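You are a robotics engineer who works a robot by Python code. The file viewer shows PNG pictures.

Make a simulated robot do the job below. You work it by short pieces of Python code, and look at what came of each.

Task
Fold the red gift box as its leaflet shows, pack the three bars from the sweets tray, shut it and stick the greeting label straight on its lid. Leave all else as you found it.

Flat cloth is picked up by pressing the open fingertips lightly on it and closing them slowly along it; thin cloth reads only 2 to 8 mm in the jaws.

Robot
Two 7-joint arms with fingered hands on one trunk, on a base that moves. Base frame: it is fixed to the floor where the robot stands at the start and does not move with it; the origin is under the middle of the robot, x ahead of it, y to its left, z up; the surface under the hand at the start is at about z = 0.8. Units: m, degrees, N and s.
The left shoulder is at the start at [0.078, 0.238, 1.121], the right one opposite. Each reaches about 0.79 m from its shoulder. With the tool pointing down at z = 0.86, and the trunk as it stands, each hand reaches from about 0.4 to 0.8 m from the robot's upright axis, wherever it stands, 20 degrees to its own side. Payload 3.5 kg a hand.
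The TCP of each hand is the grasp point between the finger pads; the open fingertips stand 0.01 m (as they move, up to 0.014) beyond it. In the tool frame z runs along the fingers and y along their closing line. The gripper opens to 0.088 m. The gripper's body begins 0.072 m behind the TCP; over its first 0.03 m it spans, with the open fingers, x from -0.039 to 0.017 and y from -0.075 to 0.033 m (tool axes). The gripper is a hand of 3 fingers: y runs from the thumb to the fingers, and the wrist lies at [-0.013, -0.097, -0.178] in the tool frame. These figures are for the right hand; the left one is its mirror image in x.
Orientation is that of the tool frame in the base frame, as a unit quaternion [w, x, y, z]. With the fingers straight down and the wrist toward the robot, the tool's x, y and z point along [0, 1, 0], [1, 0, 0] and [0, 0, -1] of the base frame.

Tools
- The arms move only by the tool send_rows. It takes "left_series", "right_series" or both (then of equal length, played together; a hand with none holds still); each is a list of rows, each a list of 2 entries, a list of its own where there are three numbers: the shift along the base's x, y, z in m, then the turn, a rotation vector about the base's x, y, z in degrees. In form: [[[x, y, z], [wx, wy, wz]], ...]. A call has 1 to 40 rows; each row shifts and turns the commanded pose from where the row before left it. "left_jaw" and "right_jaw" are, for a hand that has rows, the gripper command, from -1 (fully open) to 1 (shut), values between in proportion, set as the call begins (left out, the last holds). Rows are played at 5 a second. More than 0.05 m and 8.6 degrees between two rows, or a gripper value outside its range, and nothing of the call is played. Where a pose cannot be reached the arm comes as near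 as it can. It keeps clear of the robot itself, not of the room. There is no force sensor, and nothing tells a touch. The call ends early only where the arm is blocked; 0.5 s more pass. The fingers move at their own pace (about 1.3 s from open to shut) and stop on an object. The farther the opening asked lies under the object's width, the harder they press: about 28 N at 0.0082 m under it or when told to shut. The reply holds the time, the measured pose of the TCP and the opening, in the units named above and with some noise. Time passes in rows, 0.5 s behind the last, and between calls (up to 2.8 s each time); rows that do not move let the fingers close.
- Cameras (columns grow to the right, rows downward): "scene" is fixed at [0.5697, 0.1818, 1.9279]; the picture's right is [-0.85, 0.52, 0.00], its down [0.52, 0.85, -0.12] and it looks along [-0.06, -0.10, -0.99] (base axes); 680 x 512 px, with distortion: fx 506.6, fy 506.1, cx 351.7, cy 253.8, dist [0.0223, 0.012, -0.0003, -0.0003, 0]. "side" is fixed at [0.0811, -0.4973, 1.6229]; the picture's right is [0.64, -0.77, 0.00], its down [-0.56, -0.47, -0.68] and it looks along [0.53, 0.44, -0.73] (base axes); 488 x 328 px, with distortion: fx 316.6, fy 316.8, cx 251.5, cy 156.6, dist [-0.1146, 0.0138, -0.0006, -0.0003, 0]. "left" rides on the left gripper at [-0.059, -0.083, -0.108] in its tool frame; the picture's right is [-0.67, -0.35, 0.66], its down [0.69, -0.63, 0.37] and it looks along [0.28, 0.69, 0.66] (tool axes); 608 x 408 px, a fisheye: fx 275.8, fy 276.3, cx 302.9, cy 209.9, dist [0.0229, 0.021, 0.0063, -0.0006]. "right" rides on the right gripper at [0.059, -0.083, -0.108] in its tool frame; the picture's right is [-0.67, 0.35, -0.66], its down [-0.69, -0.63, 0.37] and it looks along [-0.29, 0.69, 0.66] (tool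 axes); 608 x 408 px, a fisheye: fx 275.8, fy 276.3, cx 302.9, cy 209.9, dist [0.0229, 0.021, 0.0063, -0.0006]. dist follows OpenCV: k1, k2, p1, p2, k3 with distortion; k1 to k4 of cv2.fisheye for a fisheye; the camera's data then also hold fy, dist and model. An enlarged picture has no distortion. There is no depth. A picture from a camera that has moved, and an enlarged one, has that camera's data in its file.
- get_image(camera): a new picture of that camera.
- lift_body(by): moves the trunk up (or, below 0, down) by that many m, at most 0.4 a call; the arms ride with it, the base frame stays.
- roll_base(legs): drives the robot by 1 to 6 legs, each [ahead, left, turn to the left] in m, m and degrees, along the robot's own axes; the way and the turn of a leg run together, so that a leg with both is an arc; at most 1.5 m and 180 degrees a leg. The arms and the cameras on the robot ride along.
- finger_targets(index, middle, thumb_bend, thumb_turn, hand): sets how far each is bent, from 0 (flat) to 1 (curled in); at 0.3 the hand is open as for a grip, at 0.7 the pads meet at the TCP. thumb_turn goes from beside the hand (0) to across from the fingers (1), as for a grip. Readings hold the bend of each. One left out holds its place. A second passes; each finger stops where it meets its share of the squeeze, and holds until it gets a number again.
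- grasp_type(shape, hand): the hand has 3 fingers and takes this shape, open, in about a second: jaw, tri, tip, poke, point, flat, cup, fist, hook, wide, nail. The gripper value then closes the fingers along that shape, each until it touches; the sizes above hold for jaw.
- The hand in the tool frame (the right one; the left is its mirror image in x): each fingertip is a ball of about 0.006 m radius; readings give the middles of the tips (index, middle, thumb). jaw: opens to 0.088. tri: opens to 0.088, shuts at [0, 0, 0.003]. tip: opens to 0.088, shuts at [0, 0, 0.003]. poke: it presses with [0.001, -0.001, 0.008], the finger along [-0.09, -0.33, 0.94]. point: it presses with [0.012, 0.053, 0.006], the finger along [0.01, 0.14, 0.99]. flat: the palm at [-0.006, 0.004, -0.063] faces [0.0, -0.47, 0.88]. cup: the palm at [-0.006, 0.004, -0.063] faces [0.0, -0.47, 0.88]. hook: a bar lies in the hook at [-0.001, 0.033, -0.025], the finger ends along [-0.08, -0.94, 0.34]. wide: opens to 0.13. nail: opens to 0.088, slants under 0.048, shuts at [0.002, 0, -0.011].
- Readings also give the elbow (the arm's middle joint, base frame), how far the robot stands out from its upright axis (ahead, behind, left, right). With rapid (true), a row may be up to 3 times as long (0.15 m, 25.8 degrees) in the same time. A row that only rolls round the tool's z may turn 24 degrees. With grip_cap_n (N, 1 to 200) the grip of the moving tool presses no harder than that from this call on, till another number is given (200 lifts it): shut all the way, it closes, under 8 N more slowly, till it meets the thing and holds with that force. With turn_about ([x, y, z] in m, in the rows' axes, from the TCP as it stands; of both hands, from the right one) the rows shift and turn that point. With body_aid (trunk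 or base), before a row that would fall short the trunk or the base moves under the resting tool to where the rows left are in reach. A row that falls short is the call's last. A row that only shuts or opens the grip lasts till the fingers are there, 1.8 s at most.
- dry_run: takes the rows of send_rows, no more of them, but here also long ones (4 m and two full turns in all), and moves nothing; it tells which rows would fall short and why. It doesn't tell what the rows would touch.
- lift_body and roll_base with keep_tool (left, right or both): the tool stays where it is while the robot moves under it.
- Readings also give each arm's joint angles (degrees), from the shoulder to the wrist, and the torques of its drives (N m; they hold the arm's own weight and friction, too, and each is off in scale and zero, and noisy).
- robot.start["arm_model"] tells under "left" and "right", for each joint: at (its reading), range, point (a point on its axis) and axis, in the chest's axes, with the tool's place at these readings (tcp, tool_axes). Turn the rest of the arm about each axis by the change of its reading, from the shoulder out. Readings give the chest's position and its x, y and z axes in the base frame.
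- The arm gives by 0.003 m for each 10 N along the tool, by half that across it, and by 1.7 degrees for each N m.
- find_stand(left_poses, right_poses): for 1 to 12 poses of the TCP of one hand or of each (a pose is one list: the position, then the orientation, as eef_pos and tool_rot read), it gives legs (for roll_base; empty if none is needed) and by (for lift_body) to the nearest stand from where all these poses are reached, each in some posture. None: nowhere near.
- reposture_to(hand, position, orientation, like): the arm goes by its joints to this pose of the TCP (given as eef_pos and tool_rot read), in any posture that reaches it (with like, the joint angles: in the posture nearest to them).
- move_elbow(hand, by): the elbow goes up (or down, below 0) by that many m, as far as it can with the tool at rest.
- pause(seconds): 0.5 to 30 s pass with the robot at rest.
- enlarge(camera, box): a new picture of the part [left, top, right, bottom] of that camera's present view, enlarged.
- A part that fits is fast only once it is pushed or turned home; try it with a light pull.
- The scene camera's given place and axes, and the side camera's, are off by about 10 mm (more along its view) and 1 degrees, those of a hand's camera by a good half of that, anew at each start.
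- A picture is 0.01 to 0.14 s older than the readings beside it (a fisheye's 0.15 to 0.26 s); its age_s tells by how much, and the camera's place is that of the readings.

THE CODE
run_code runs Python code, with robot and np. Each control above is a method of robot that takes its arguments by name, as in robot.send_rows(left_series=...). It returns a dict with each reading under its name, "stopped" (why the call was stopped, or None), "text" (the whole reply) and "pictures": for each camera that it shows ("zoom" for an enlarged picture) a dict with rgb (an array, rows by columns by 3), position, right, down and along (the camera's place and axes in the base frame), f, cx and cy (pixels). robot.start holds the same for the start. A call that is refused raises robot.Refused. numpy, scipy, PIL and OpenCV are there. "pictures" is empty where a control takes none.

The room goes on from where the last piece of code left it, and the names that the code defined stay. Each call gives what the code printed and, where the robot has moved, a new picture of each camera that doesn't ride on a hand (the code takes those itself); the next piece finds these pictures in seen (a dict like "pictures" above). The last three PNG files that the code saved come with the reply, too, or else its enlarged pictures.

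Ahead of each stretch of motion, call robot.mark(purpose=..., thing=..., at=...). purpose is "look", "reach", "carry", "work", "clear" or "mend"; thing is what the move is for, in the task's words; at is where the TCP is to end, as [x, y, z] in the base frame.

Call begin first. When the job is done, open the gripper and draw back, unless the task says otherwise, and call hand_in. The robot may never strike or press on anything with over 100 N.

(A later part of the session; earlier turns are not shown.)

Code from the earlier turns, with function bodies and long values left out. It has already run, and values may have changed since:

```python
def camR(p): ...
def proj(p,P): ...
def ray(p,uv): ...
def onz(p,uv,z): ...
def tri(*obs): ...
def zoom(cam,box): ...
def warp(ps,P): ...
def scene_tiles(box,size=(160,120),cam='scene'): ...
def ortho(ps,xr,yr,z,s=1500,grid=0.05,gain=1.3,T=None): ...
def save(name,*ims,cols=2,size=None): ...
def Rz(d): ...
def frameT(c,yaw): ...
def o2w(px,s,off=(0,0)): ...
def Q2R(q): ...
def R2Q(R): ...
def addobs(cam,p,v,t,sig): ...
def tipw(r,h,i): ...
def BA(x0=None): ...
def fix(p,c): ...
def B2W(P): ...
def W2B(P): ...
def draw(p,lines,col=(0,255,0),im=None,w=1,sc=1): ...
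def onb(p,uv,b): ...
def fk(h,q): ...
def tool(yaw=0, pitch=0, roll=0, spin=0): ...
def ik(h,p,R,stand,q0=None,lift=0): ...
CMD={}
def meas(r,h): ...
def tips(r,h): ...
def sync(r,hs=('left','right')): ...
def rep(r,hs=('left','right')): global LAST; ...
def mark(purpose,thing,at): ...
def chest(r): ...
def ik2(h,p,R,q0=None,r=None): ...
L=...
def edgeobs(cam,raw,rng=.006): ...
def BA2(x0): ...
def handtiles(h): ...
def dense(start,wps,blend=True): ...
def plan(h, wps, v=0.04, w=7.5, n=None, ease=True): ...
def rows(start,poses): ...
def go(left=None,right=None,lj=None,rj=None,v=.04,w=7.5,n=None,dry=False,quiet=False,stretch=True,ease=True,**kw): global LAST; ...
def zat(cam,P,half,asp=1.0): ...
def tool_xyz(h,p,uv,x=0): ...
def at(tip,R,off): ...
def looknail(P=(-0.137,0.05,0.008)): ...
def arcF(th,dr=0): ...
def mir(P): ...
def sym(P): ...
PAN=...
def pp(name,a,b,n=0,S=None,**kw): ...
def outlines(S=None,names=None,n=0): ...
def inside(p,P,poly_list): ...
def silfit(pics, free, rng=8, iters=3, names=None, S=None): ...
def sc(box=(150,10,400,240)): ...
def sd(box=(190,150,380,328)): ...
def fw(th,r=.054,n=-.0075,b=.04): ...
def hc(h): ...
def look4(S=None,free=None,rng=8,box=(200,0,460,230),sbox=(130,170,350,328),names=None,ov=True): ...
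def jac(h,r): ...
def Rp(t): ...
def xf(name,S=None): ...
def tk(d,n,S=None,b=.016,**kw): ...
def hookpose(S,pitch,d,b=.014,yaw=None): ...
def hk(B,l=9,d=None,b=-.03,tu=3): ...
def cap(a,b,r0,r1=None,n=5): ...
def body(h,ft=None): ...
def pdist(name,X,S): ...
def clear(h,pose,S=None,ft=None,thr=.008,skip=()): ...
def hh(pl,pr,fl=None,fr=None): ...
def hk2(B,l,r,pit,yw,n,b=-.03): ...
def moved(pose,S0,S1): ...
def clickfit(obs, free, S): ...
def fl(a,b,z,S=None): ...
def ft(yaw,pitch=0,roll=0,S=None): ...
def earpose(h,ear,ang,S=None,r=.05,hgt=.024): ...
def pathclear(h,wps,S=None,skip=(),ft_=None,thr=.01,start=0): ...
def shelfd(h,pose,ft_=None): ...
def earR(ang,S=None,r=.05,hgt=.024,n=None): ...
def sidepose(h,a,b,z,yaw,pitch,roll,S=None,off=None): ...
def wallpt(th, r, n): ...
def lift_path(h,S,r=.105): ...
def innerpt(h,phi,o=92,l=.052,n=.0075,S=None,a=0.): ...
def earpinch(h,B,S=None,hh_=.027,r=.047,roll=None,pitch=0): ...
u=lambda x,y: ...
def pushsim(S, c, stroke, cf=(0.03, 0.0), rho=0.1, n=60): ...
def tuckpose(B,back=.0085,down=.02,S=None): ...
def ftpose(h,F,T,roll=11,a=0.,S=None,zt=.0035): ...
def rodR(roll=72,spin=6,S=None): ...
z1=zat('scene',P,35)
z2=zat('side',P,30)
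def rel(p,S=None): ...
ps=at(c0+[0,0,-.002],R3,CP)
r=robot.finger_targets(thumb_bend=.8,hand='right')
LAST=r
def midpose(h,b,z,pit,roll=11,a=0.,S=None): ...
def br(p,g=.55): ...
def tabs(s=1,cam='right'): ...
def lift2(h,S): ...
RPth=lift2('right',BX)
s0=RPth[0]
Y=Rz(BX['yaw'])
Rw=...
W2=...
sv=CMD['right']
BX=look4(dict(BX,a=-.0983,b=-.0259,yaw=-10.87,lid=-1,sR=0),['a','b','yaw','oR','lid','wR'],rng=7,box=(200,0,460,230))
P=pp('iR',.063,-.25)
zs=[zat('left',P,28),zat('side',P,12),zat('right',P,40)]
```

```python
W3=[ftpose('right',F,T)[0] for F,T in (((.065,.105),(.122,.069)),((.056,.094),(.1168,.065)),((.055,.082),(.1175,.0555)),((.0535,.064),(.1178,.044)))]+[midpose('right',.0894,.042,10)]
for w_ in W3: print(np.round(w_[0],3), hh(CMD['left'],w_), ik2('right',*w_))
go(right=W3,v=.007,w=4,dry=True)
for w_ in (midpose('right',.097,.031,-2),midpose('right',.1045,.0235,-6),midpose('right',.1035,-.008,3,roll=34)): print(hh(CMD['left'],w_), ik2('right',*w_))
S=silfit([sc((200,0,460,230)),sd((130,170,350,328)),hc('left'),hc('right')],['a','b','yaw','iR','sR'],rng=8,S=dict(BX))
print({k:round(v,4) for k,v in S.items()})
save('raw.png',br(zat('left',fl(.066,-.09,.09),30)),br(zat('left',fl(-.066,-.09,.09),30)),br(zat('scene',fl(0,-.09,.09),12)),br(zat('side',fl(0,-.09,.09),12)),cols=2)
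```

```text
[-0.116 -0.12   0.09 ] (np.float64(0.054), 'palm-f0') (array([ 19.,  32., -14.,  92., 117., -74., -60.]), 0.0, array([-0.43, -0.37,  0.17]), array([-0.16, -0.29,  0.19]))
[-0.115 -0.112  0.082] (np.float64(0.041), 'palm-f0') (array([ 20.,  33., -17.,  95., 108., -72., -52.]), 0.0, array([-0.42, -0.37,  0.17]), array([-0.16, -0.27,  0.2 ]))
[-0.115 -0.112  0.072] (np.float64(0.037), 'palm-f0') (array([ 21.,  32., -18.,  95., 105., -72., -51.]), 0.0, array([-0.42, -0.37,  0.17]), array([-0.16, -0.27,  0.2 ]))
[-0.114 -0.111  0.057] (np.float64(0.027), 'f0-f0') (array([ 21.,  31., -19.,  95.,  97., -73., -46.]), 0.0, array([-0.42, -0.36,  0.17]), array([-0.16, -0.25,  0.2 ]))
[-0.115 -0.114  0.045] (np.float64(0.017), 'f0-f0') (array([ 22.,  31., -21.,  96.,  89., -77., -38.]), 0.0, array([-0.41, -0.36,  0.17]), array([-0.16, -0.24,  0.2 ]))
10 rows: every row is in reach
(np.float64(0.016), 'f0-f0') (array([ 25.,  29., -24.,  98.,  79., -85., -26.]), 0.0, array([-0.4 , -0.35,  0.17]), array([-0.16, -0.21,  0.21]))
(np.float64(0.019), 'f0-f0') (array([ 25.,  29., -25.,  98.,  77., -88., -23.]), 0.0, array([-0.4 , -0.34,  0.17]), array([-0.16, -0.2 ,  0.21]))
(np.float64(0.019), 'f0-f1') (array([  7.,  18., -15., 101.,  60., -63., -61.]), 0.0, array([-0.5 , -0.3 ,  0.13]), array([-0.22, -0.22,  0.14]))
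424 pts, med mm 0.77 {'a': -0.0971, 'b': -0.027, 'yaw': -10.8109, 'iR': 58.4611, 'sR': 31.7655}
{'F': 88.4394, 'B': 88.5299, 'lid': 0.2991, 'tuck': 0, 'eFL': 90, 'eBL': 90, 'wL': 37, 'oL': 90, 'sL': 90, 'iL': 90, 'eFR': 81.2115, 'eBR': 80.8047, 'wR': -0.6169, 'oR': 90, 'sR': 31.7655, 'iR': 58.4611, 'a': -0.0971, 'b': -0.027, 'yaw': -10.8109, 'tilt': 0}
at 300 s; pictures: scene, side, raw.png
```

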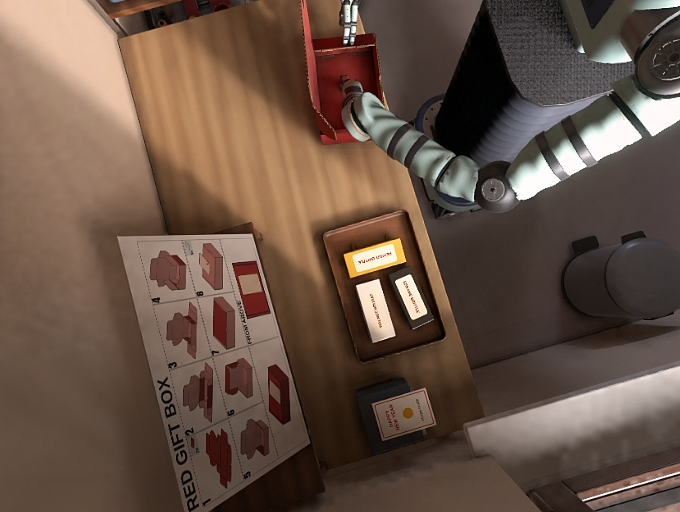

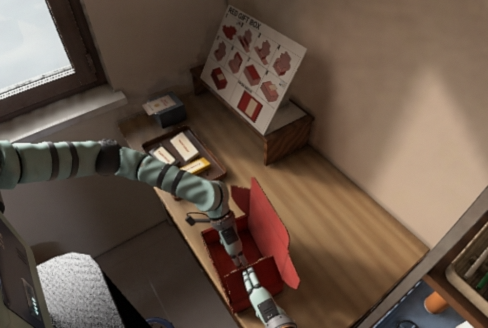

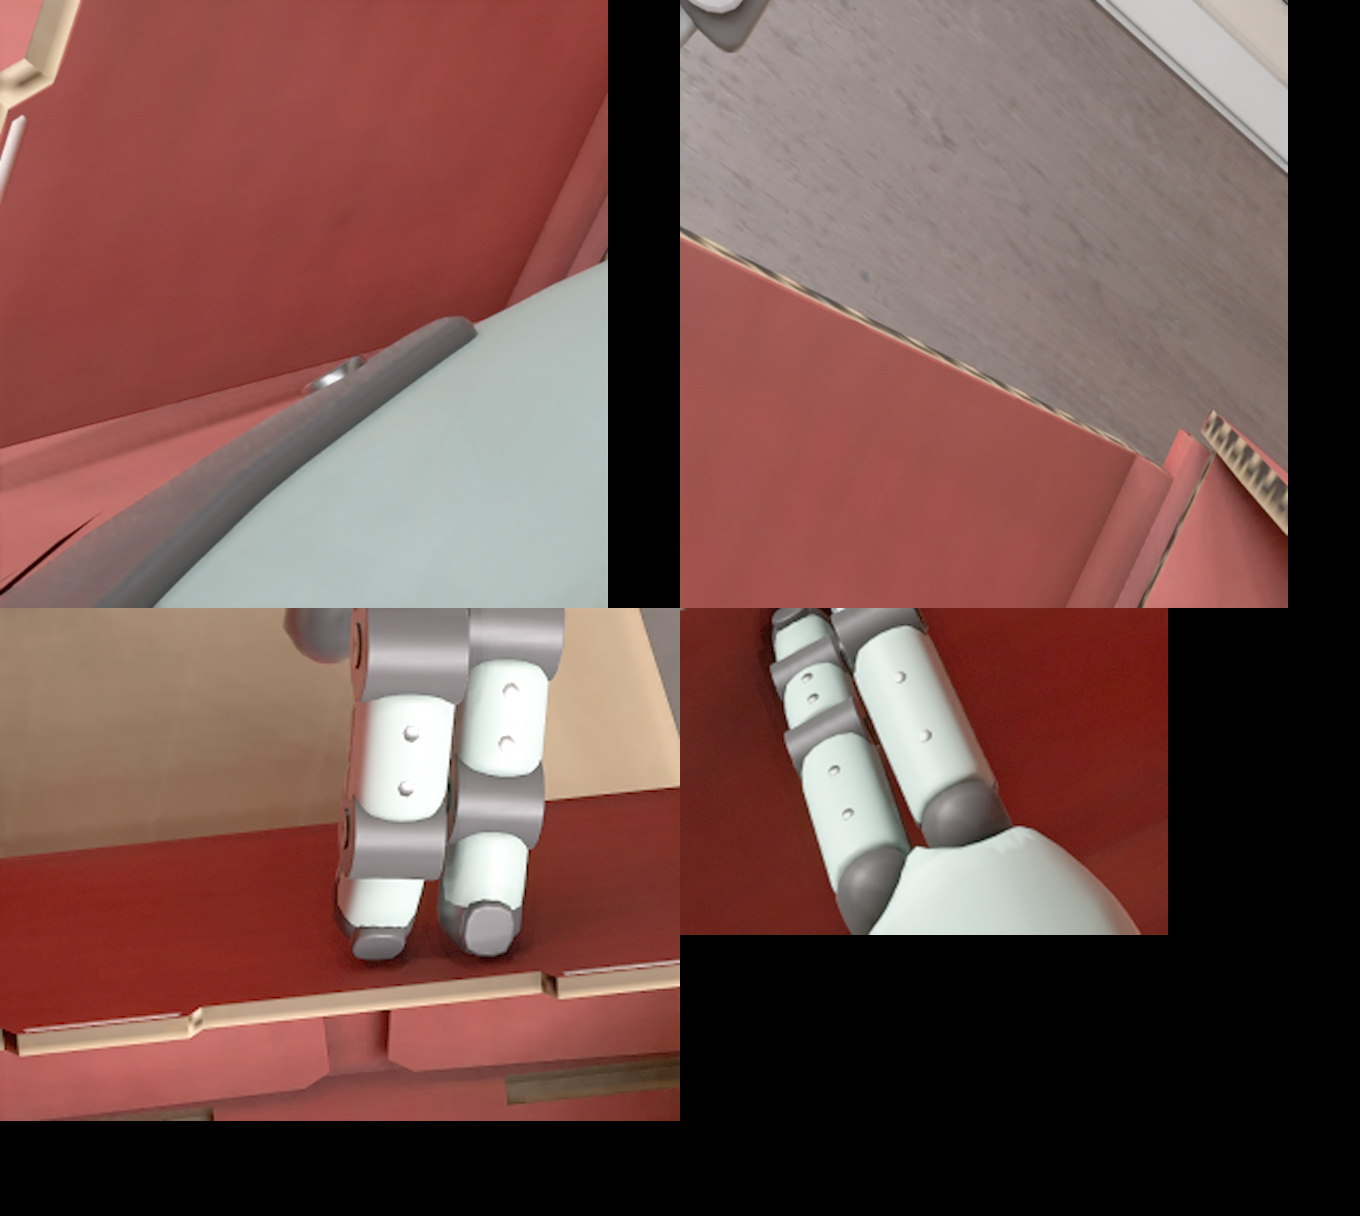

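```python
mark('work','right inner side wall of the gift box',W3[-1][0])
go(right=W3,rj=-.25,v=.007,w=4)
BX.update(a=-.0971,b=-.0268,yaw=-10.8,sR=70,iR=75)
look4()
```

```text
!! time_s: 302.7
left_eef_pos: [0.3538, -0.2276, 0.8124]
left_tool_rot: [0.025, 0.981, -0.181, 0.071]
left_width: 0.0765
left_shape: jaw
left_bend: [0.37, 0.35, 0.36, 0.97]
left_fingertips: [[-0.0085, 0.0405, 0.0047], [0.0092, 0.0454, 0.003], [-0.003, -0.0442, 0.0024]]
left_joint angles: [56.4, 24.3, -64.0, 71.7, 98.5, -56.2, -41.1]
left_joint torques: [8.96, 2.79, 2.52, -0.36, -1.12, -0.22, -0.09]
l
t 302.7 stopped stopped in row 9 (right hand): the arm was blocked; the commanded pose is now the measured one
  left p [-0.0908  0.      0.0124] err mm [ 1.8 -4.   8.4] deg [-1.3  0.6 -0.2] w 0.0765 bend [0.37, 0.35, 0.36, 0.97] 
    tips [[-0.1029, -0.0395, 0.0074], [-0.0863, -0.0461, 0.0119], [-0.0885, 0.0442, 0.0086]] 
    q [56.4, 24.3, -64.0, 71.7, 98.5, -56.2, -41.1] tq [8.96, 2.79, 2.52, -0.36, -1.12, -0.22, -0.09] elbow [-0.28  0.31  0.26]
  right p [-0.1125 -0.1116  0.079 ] err mm [ 2.6  2.8 33.8] deg [ 6.2 -2.3  0.7] w 0.0697 bend [0.46, 0.46, 0.0, 0.99] 
    tips [[-0.1119, -0.0791, 0.0836], [-0.098, -0.0818, 0.0876], [-0.1257, -0.1724, 0.0651]] 
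    q [22.0, 35.5, -20.6, 101.1, 96.5, -71.6, -40.3] tq [5.36, 1.59, 2.93, 4.79, 0.57, 0.33, 0.06] elbow [-0.42 -0.37  0.19]
Traceback (most recent call last):
  File "code139", line 2, in <module>
    go(right=W3,rj=-.25,v=.007,w=4)
    ~~^^^^^^^^^^^^^^^^^^^^^^^^^^^^^
  File "code12", line 43, in go
    print('!!',r['text'][:400]); rep(r); sync(r,list(pl)); raise RuntimeError('stopped')
                                                           ^^^^^^^^^^^^^^^^^^^^^^^^^^^^^
RuntimeError: stopped
at 303 s; pictures: scene, side
```

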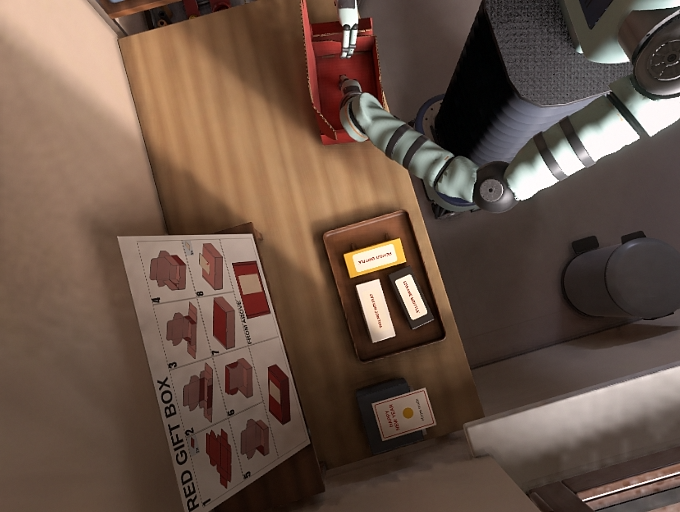

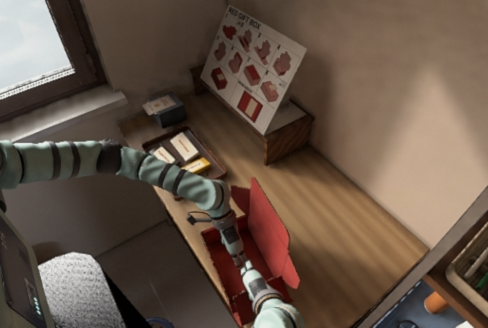

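```python
look4(dict(BX,sR=45,iR=45),ov=False)
save('raw.png',br(zat('left',fl(.066,-.08,.07),40)),br(zat('left',fl(-.066,-.08,.07),40)),br(zat('scene',fl(0,-.09,.07),40)),br(zat('side',fl(-.05,-.09,.07),20)),cols=2)
```

```text
at 305 s; pictures: h.png, raw.png
```

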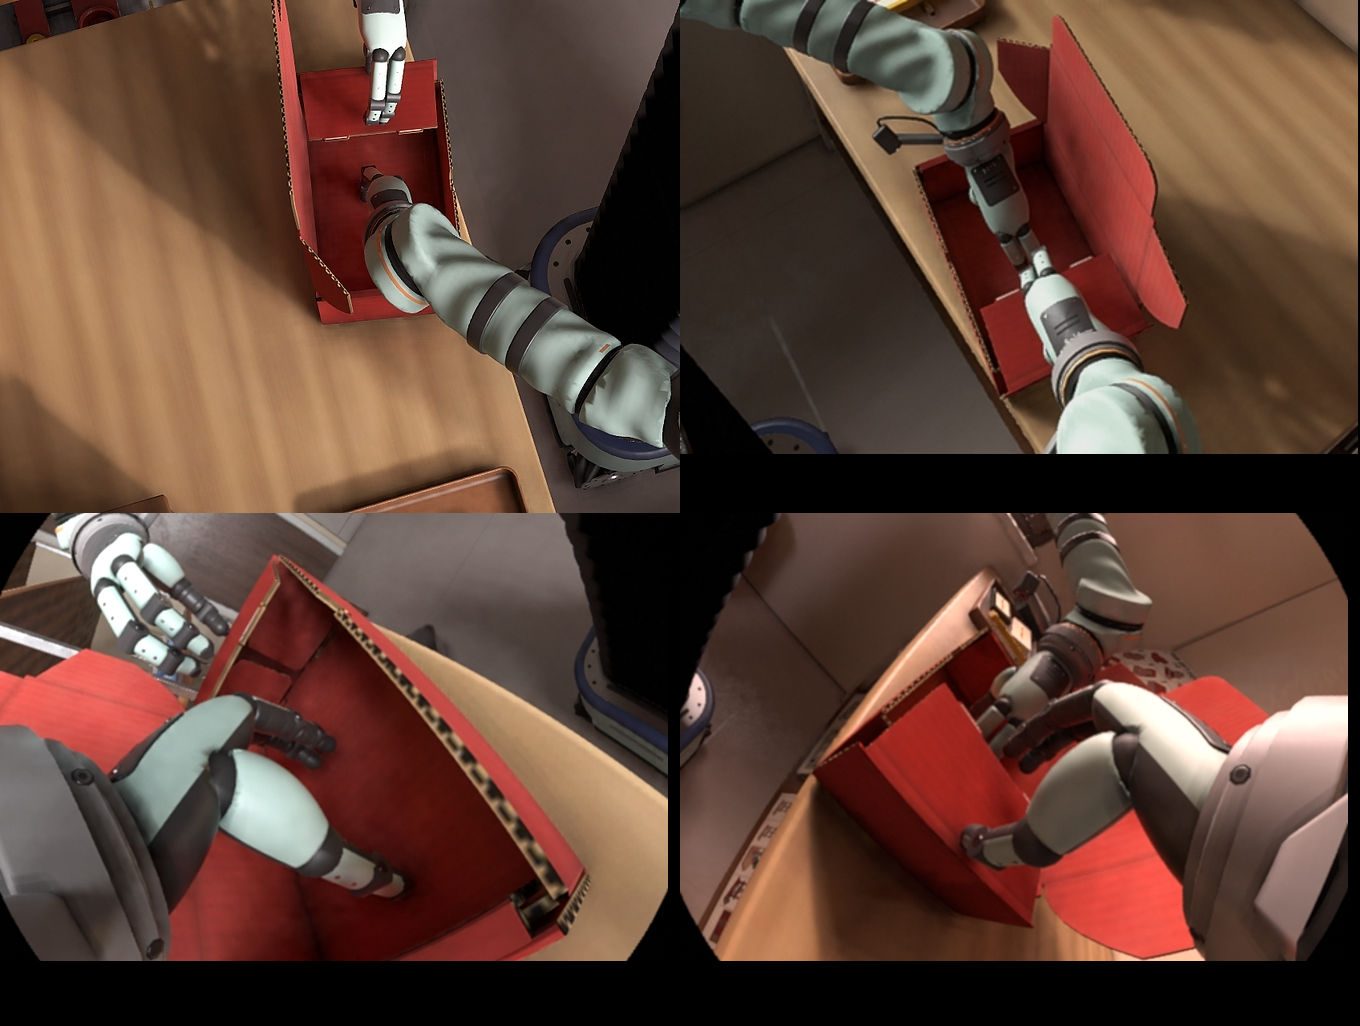

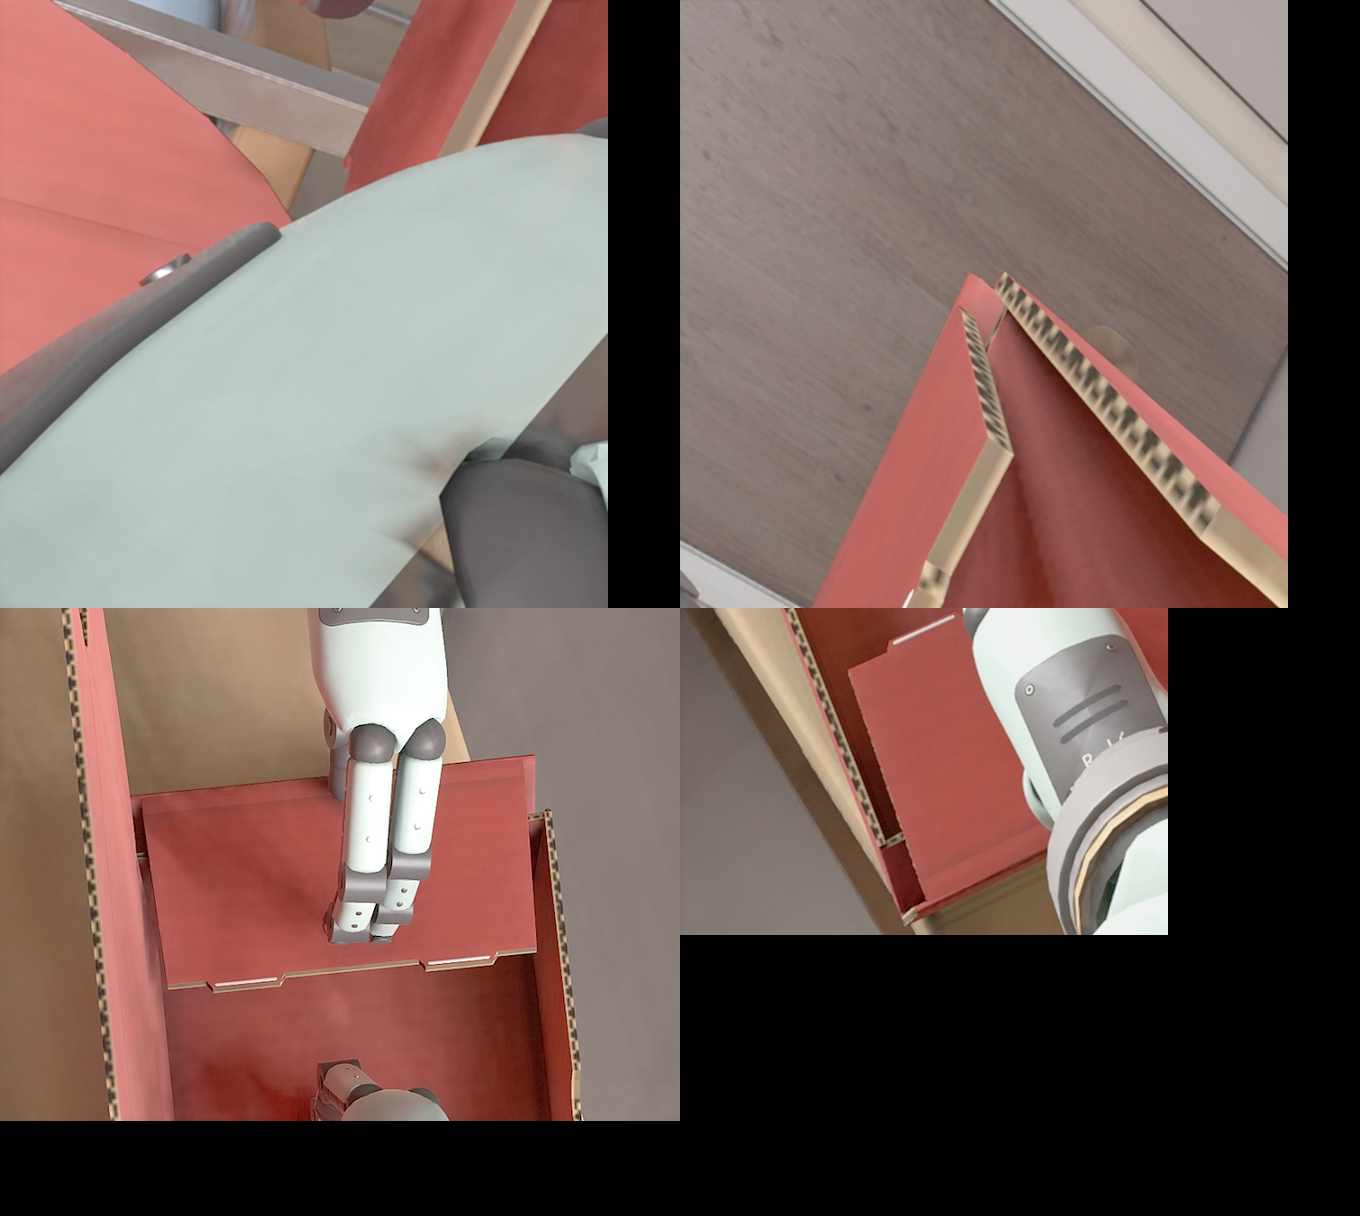

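```python
r=robot.get_image('right')
print([np.round(rel(p),4) for p in tips(r,'right')] if 'right_fingertips' in r else r.keys())
ps=[sc((200,0,460,230)),sd((130,170,350,328)),hc('left'),hc('right')]
S=silfit(ps,['oR','iR','sR'],rng=12,S=dict(BX,oR=70,sR=55,iR=60))
S=silfit(ps,['a','b','yaw','oR','iR','sR'],rng=6,S=S)
print({k:round(v,4) for k,v in S.items()})
L=outlines(S)
z1=zat('right',fl(0,-.14,.065,S),50); z2=zat('scene',fl(0,-.1,.065,S),40); z3=zat('right',fl(-.066,-.12,.06,S),50); z4=zat('left',fl(0,-.14,.065,S),50)
save('raw.png',draw(br(z1),L),draw(br(z2),L),draw(br(z3),L),draw(br(z4),L),cols=2)
```

```text
Traceback (most recent call last):
  File "code141", line 1, in <module>
    r=robot.get_image('right')
TypeError: Robot.__getattr__.<locals>.call() takes 0 positional arguments but 1 was given
at 305 s; pictures: none, as the robot has not moved
```

```python
print([np.round(rel(np.array(p)),4) for p in [[-0.1119, -0.0791, 0.0836], [-0.098, -0.0818, 0.0876], [-0.1257, -0.1724, 0.0651]]])
ps=[sc((200,0,460,230)),sd((130,170,350,328)),hc('left'),hc('right')]
S=silfit(ps,['oR','iR','sR'],rng=12,S=dict(BX,oR=70,sR=55,iR=60))
S=silfit(ps,['a','b','yaw','oR','iR','sR'],rng=6,S=S)
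print({k:round(v,4) for k,v in S.items()})
L=outlines(S)
z1=zat('right',fl(0,-.14,.065,S),50); z2=zat('scene',fl(0,-.1,.065,S),40); z3=zat('right',fl(-.066,-.12,.06,S),50); z4=zat('left',fl(0,-.14,.065,S),50)
save('raw.png',draw(z1,L),draw(z2,L),draw(z3,L),draw(z4,L),cols=2)
```

```text
[array([-0.0051, -0.0547,  0.0836]), array([ 0.0091, -0.0548,  0.0876]), array([-0.0013, -0.149 ,  0.0651])]
440 pts, med mm 1.5 {'oR': 75.9604, 'iR': 1.7416, 'sR': 94.9312}
392 pts, med mm 0.48 {'a': -0.0953, 'b': -0.0242, 'yaw': -10.9569, 'oR': 73.8706, 'iR': 8.3334, 'sR': 92.3998}
{'F': 88.4394, 'B': 88.5299, 'lid': 0.2991, 'tuck': 0, 'eFL': 90, 'eBL': 90, 'wL': 37, 'oL': 90, 'sL': 90, 'iL': 90, 'eFR': 81.2115, 'eBR': 80.8047, 'wR': -0.6169, 'oR': 73.8706, 'sR': 92.3998, 'iR': 8.3334, 'a': -0.0953, 'b': -0.0242, 'yaw': -10.9569, 'tilt': 0}
at 305 s; pictures: raw.png
```

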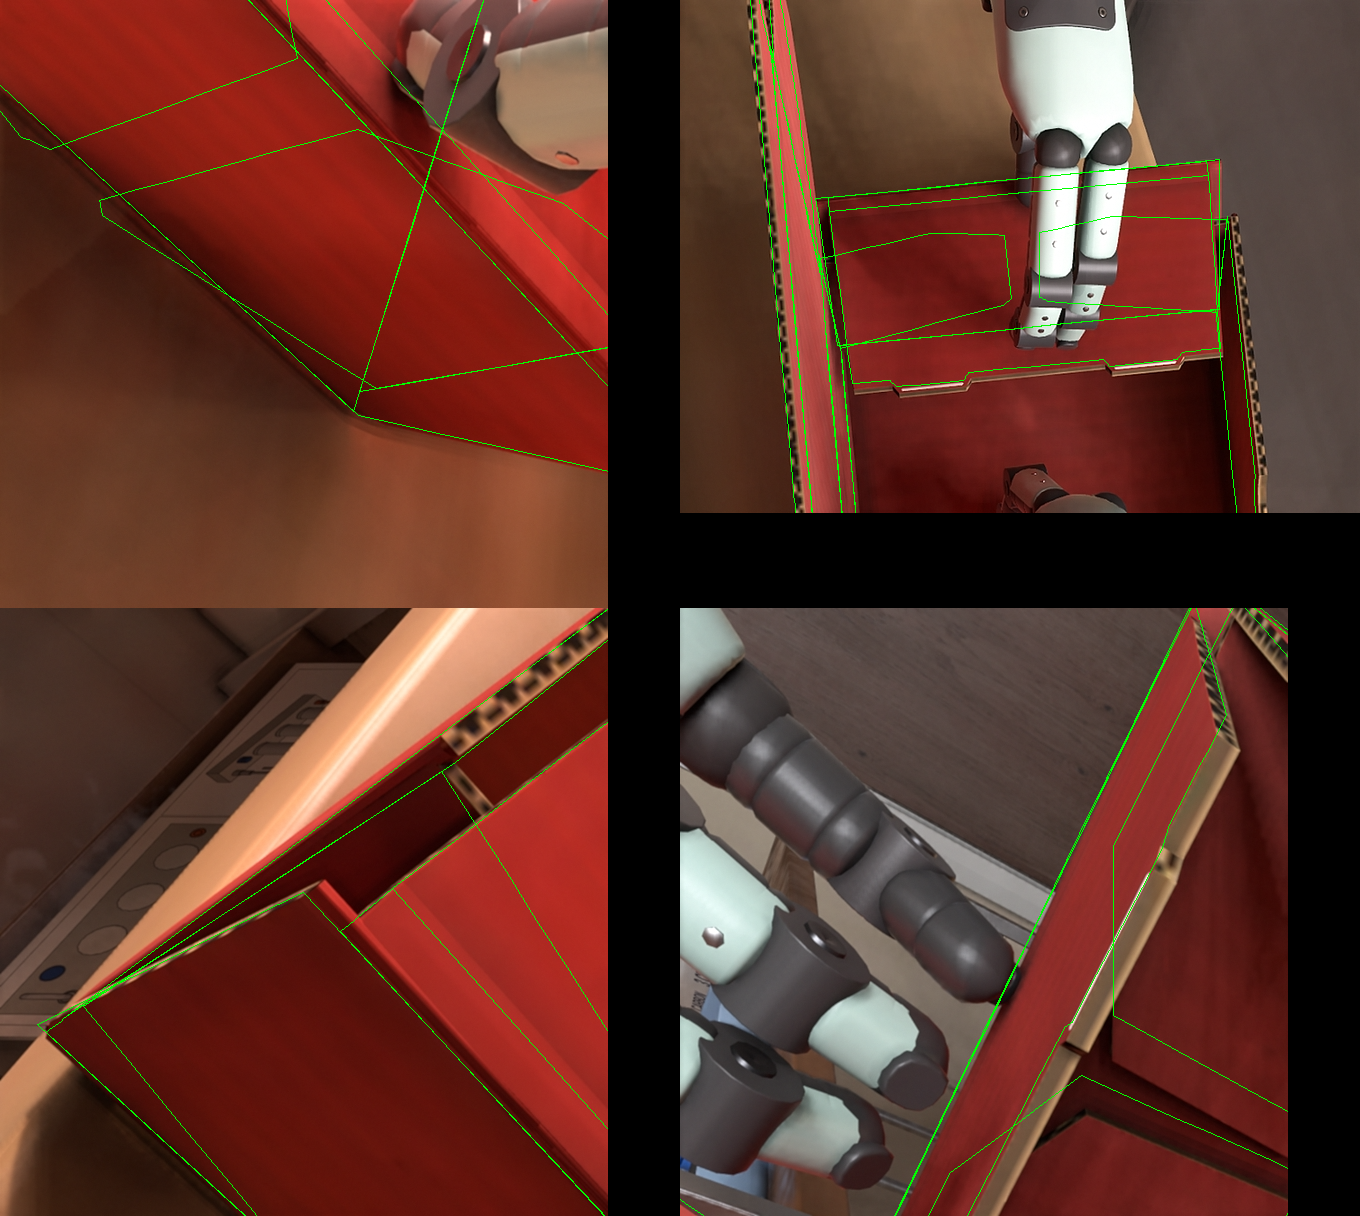

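```python
r=robot.get_image(camera='right')
print(r['text'][:1500])
BX.update({k:S[k] for k in ('a','b','yaw','oR','iR','sR')})
try:
    rep(r)
    for h in ('left','right'): print([np.round(rel(p),4) for p in tips(r,h)])
except Exception as e: print(e)
for k,b in (('oR',-.11),('oR',-.17),('sR',-.178),('iR',-.1834),('iR',-.25)): print(k,b,np.round(rel(pp(k,0,b,0)),4))
print({k:PAN[k][:3] for k in ('oR','sR','iR')},{k:PAN[k][3] for k in ('oR','sR','iR')})
```

```text
taken
'time_s'
oR -0.11 [-0.     -0.109   0.0028]
oR -0.17 [-0.     -0.1257  0.0605]
sR -0.178 [ 0.     -0.1269  0.0676]
iR -0.1834 [-0.     -0.1216  0.0689]
iR -0.25 [-0.     -0.0553  0.0751]
{'oR': ('floor', (0, -0.1086), (-1, 0)), 'sR': ('oR', (0, -0.1772), (-1, 0)), 'iR': ('sR', (0, -0.1834), (-1, 0))} {'oR': [(-0.07, -0.1086), (-0.07, -0.1772), (0.07, -0.1772), (0.07, -0.1086)], 'sR': [(-0.0657, -0.1772), (-0.0657, -0.1834), (0.0657, -0.1834), (0.0657, -0.1772)], 'iR': [(-0.0657, -0.1834), (-0.063, -0.25), (-0.05, -0.25), (-0.048, -0.2528), (-0.025, -0.2528), (-0.023, -0.25), (0.023, -0.25), (0.025, -0.2528), (0.048, -0.2528), (0.05, -0.25), (0.063, -0.25), (0.0657, -0.1834)]}
at 305 s; pictures: none, as the robot has not moved
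```

```python
r=robot.pause(seconds=.5); rep(r)
for h in ('left','right'): print([np.round(rel(p),4) for p in tips(r,h)], np.round(rel(CMD[h][0]),4))
print(CMD['right'][1])
```

```text
t 305.3 stopped None
  left p [-0.0906 -0.      0.012 ] err mm [ 1.9 -4.1  8. ] deg [-0.6 -0.   0.2] w 0.0767 bend [0.34, 0.35, 0.36, 0.98] 
    tips [[-0.1011, -0.0457, 0.009], [-0.085, -0.0448, 0.0105], [-0.085, 0.0456, 0.0097]] 
    q [56.4, 23.9, -64.3, 71.0, 97.7, -55.8, -40.9] tq [9.92, 2.17, 2.82, 1.47, -0.03, -0.48, -0.03] elbow [-0.28  0.32  0.26]
  right p [-0.1183 -0.1128  0.086 ] err mm [-5.9 -1.2  7. ] deg [-0.2  0.1 -0.1] w 0.0485 bend [0.47, 0.46, 0.5, 1.0] 
    tips [[-0.1177, -0.0803, 0.0905], [-0.1038, -0.0831, 0.0945], [-0.1233, -0.1393, 0.076]] 
    q [22.2, 36.1, -20.6, 102.1, 96.4, -71.9, -38.7] tq [1.75, 2.87, -0.21, 0.13, -1.46, -0.72, -0.33] elbow [-0.41 -0.38  0.19]
[array([-0.0016, -0.0223,  0.009 ]), array([ 0.014 , -0.0183,  0.0105]), array([-0.0031,  0.0705,  0.0097])] [-0.0027  0.0282  0.004 ]
[array([-0.0113, -0.0593,  0.0905]), array([ 0.0029, -0.0594,  0.0945]), array([-0.0056, -0.1183,  0.076 ])] [-0.0002 -0.0891  0.079 ]
[[-0.9586  0.13    0.2532]
 [ 0.1928  0.951   0.2418]
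 [-0.2094  0.2806 -0.9367]]
at 305 s; pictures: scene, side
```

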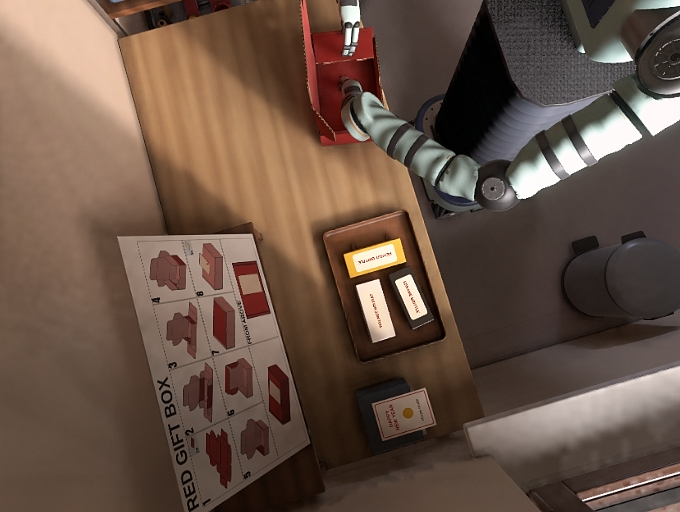

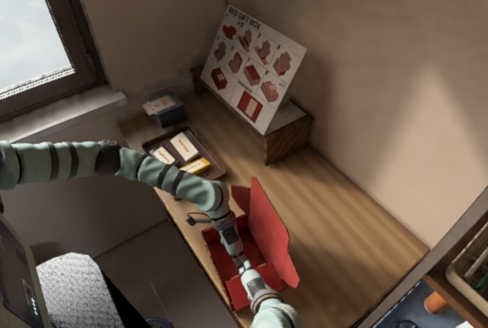

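```python
sync(r,['left'])
ps=[sc((200,0,460,230)),sd((130,170,350,328)),hc('left'),hc('right')]
S=silfit(ps,['oR','iR','sR'],rng=12,S=dict(BX,oR=82,sR=80,iR=15))
S=silfit(ps,['a','b','yaw','oR','iR','sR'],rng=6,S=S)
L=outlines(S)
z1=zat('right',fl(0,-.12,.065,S),70); z2=zat('scene',fl(0,-.1,.065,S),40); z3=zat('right',fl(-.066,-.1,.06,S),70); z4=zat('left',fl(0,-.1,.065,S),70)
save('raw.png',draw(z1,L),draw(z2,L),draw(z3,L),draw(z4,L),cols=2)
BX.update({k:S[k] for k in ('a','b','yaw','oR','iR','sR')})
for k,b in (('oR',-.11),('oR',-.177),('sR',-.178),('iR',-.1834),('iR',-.25)): print(k,b,np.round(rel(pp(k,0,b,0)),4))
for h in ('left','right'): print([np.round(rel(p),4) for p in tips(r,h)], np.round(rel(CMD[h][0]),4))
```

```text
498 pts, med mm 1.22 {'oR': 73.3667, 'iR': 15.6369, 'sR': 84.5099}
378 pts, med mm 0.6 {'a': -0.0952, 'b': -0.0238, 'yaw': -10.995, 'oR': 73.2435, 'iR': 14.6494, 'sR': 86.998}
oR -0.11 [ 0.     -0.109   0.0028]
oR -0.177 [ 0.     -0.1283  0.067 ]
sR -0.178 [ 0.     -0.1276  0.0675]
iR -0.1834 [ 0.     -0.1225  0.0693]
iR -0.25 [-0.     -0.0562  0.0752]
[array([-0.0017, -0.0226,  0.009 ]), array([ 0.014 , -0.0186,  0.0105]), array([-0.0033,  0.0701,  0.0097])] [-0.0001  0.0242  0.012 ]
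[array([-0.0114, -0.0597,  0.0905]), array([ 0.0028, -0.0598,  0.0945]), array([-0.0056, -0.1187,  0.076 ])] [-0.0002 -0.0895  0.079 ]
at 305 s; pictures: raw.png
```

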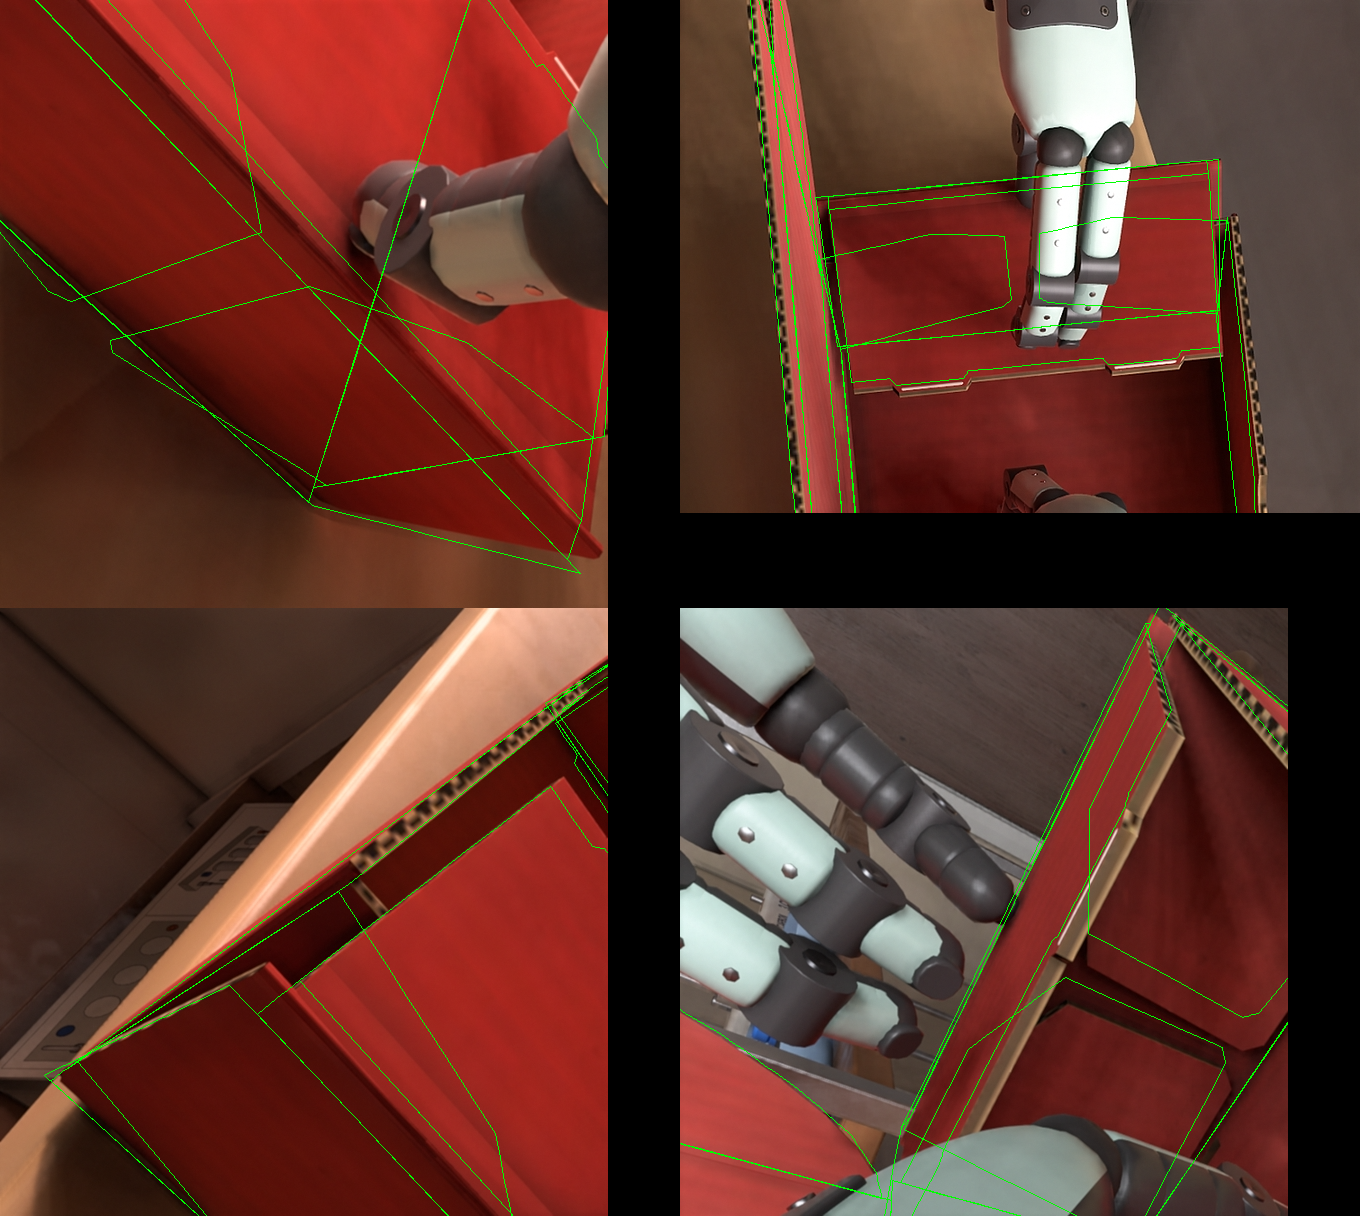

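```python
PA,pit,sp,jv=ftpose('right',(.067,.075),(.113,.083),a=-.003); print(pit,sp,jv)
pl=(CMD['left'][0]+[0,0,-.008],CMD['left'][1])
mark('mend','right side wall of the gift box',PA[0])
go(left=[pl],right=[PA],rj=jv,n=4)
r=robot.finger_targets(thumb_bend=.22,hand='right'); rep(r)
print([np.round(rel(p),4) for p in tips(r,'right')])
S=look4(dict(BX,oR=80),['oR','sR','iR'],rng=12)
```

```text
-9.865806943084378 0.04669047011971501 0.2115802245519317
t 306.8 stopped None
  left p [-0.0918  0.0004  0.011 ] err mm [-1.1  0.4  7. ] deg [-0.1  0.3 -0.2] w 0.0771 bend [0.34, 0.36, 0.34, 0.98] 
    tips [[-0.1017, -0.0434, 0.0081], [-0.087, -0.0435, 0.0098], [-0.0857, 0.0451, 0.0072]] 
    q [56.3, 23.8, -64.2, 70.9, 97.8, -55.9, -41.1] tq [3.13, 4.27, -1.4, -2.36, -1.45, -1.15, -0.23] elbow [-0.28  0.31  0.25]
  right p [-0.1196 -0.109   0.0845] err mm [-2.9  1.7  2.3] deg [ 1.1 -0.3  0.3] w 0.0322 bend [0.56, 0.54, 0.56, 1.0] 
    tips [[-0.1191, -0.0881, 0.0774], [-0.1055, -0.0893, 0.0804], [-0.1247, -0.1309, 0.0847]] 
    q [35.8, 38.4, -35.5, 105.8, 82.2, -89.0, -5.9] tq [6.03, 2.85, 3.63, 3.37, 0.03, -0.07, -0.14] elbow [-0.35 -0.37  0.22]
t 308.1 stopped None
  left p [-0.0917 -0.0001  0.011 ] err mm [-1.  -0.1  7. ] deg [-0.2  0.2 -0.1] w 0.0768 bend [0.35, 0.37, 0.33, 0.98] 
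    tips [[-0.1015, -0.0439, 0.0082], [-0.0868, -0.044, 0.0099], [-0.0858, 0.0452, 0.0071]] 
    q [56.2, 23.8, -64.1, 70.9, 97.9, -55.8, -41.3] tq [3.26, 3.22, -1.47, -2.68, -1.44, -1.18, -0.22] elbow [-0.28  0.31  0.25]
  right p [-0.1194 -0.1091  0.0844] err mm [-2.7  1.6  2.2] deg [ 1.  -0.3  0.3] w 0.0624 bend [0.56, 0.54, 0.27, 1.0] 
    tips [[-0.1189, -0.0874, 0.0774], [-0.1052, -0.0894, 0.0802], [-0.1262, -0.1628, 0.0943]] 
    q [35.8, 38.4, -35.4, 105.8, 82.2, -89.0, -5.8] tq [5.68, 2.24, 2.91, 3.67, 0.25, -0.12, -0.09] elbow [-0.35 -0.37  0.22]
[array([-0.0112, -0.0669,  0.0774]), array([ 0.0026, -0.0663,  0.0802]), array([-0.004 , -0.1424,  0.0943])]
412 pts, med mm 1.2 {'oR': 72.3425, 'sR': 86.2165, 'iR': 20.7111}
at 308 s; pictures: scene, side, h.png
```

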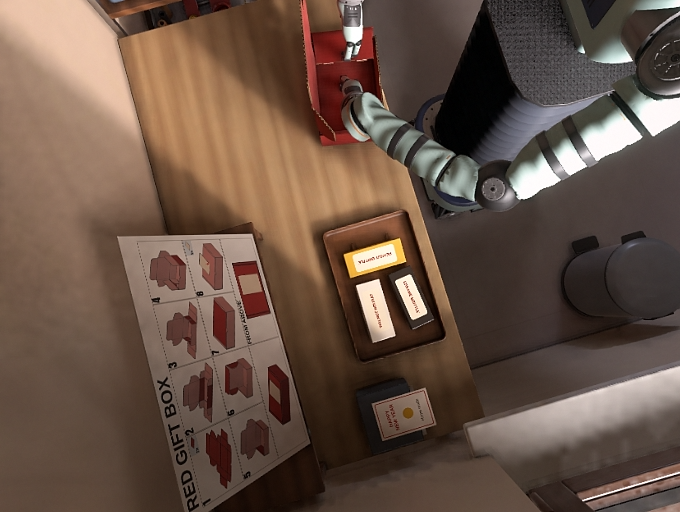

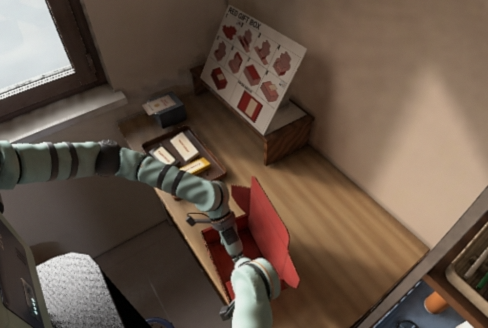

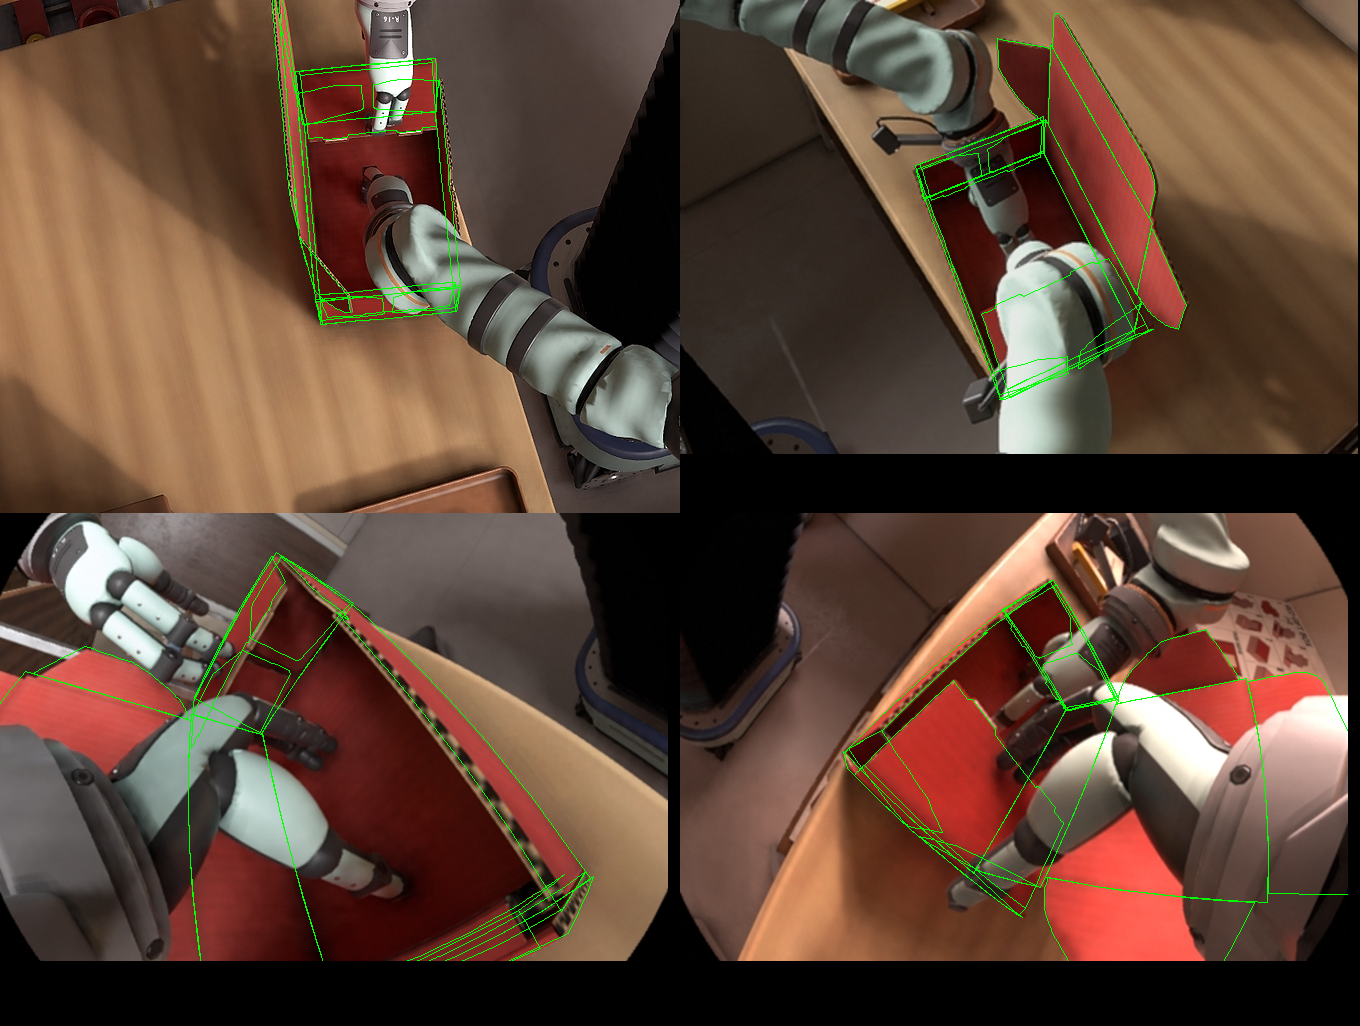

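```python
BX.update({k:S[k] for k in ('oR','iR','sR')})
ftp=np.array(r['right_fingertips']); fm=ftp[:2].mean(0)
Fc=CMD['right'][0]+CMD['right'][1]@fm
WC=[at(Fc+[0,0,dz],ft(90,p,-11),fm) for p,dz in ((7,0),(24,.001))]
print([np.round(rel(w[0]+w[1]@ftp[2]),4) for w in WC])
go(right=WC,w=7)
print([np.round(rel(p),4) for p in tips(LAST,'right')])
z1=zat('right',fl(0,-.125,.06),90); z2=zat('scene',fl(0,-.1,.065),40)
save('raw.png',br(z1),br(z2),cols=2)
```

```text
[array([ 0.003 , -0.1448,  0.0708]), array([ 0.0072, -0.1397,  0.05  ])]
t 310.5 stopped None
  right p [-0.1178 -0.1093  0.0697] err mm [-3.5  1.8 -0.6] deg [ 0.8 -0.2  0.3] w 0.0661 bend [0.52, 0.54, 0.26, 1.0] 
    tips [[-0.1204, -0.0839, 0.0751], [-0.1062, -0.0894, 0.0785], [-0.1179, -0.1602, 0.0487]] 
    q [19.7, 33.5, -18.7, 95.2, 106.8, -69.3, -53.5] tq [6.52, 2.86, 4.12, 5.0, 0.07, 0.27, -0.12] elbow [-0.43 -0.37  0.17]
[array([-0.0134, -0.0638,  0.0751]), array([ 0.0017, -0.0665,  0.0785]), array([ 0.0037, -0.1382,  0.0487])]
at 310 s; pictures: scene, side, raw.png
```

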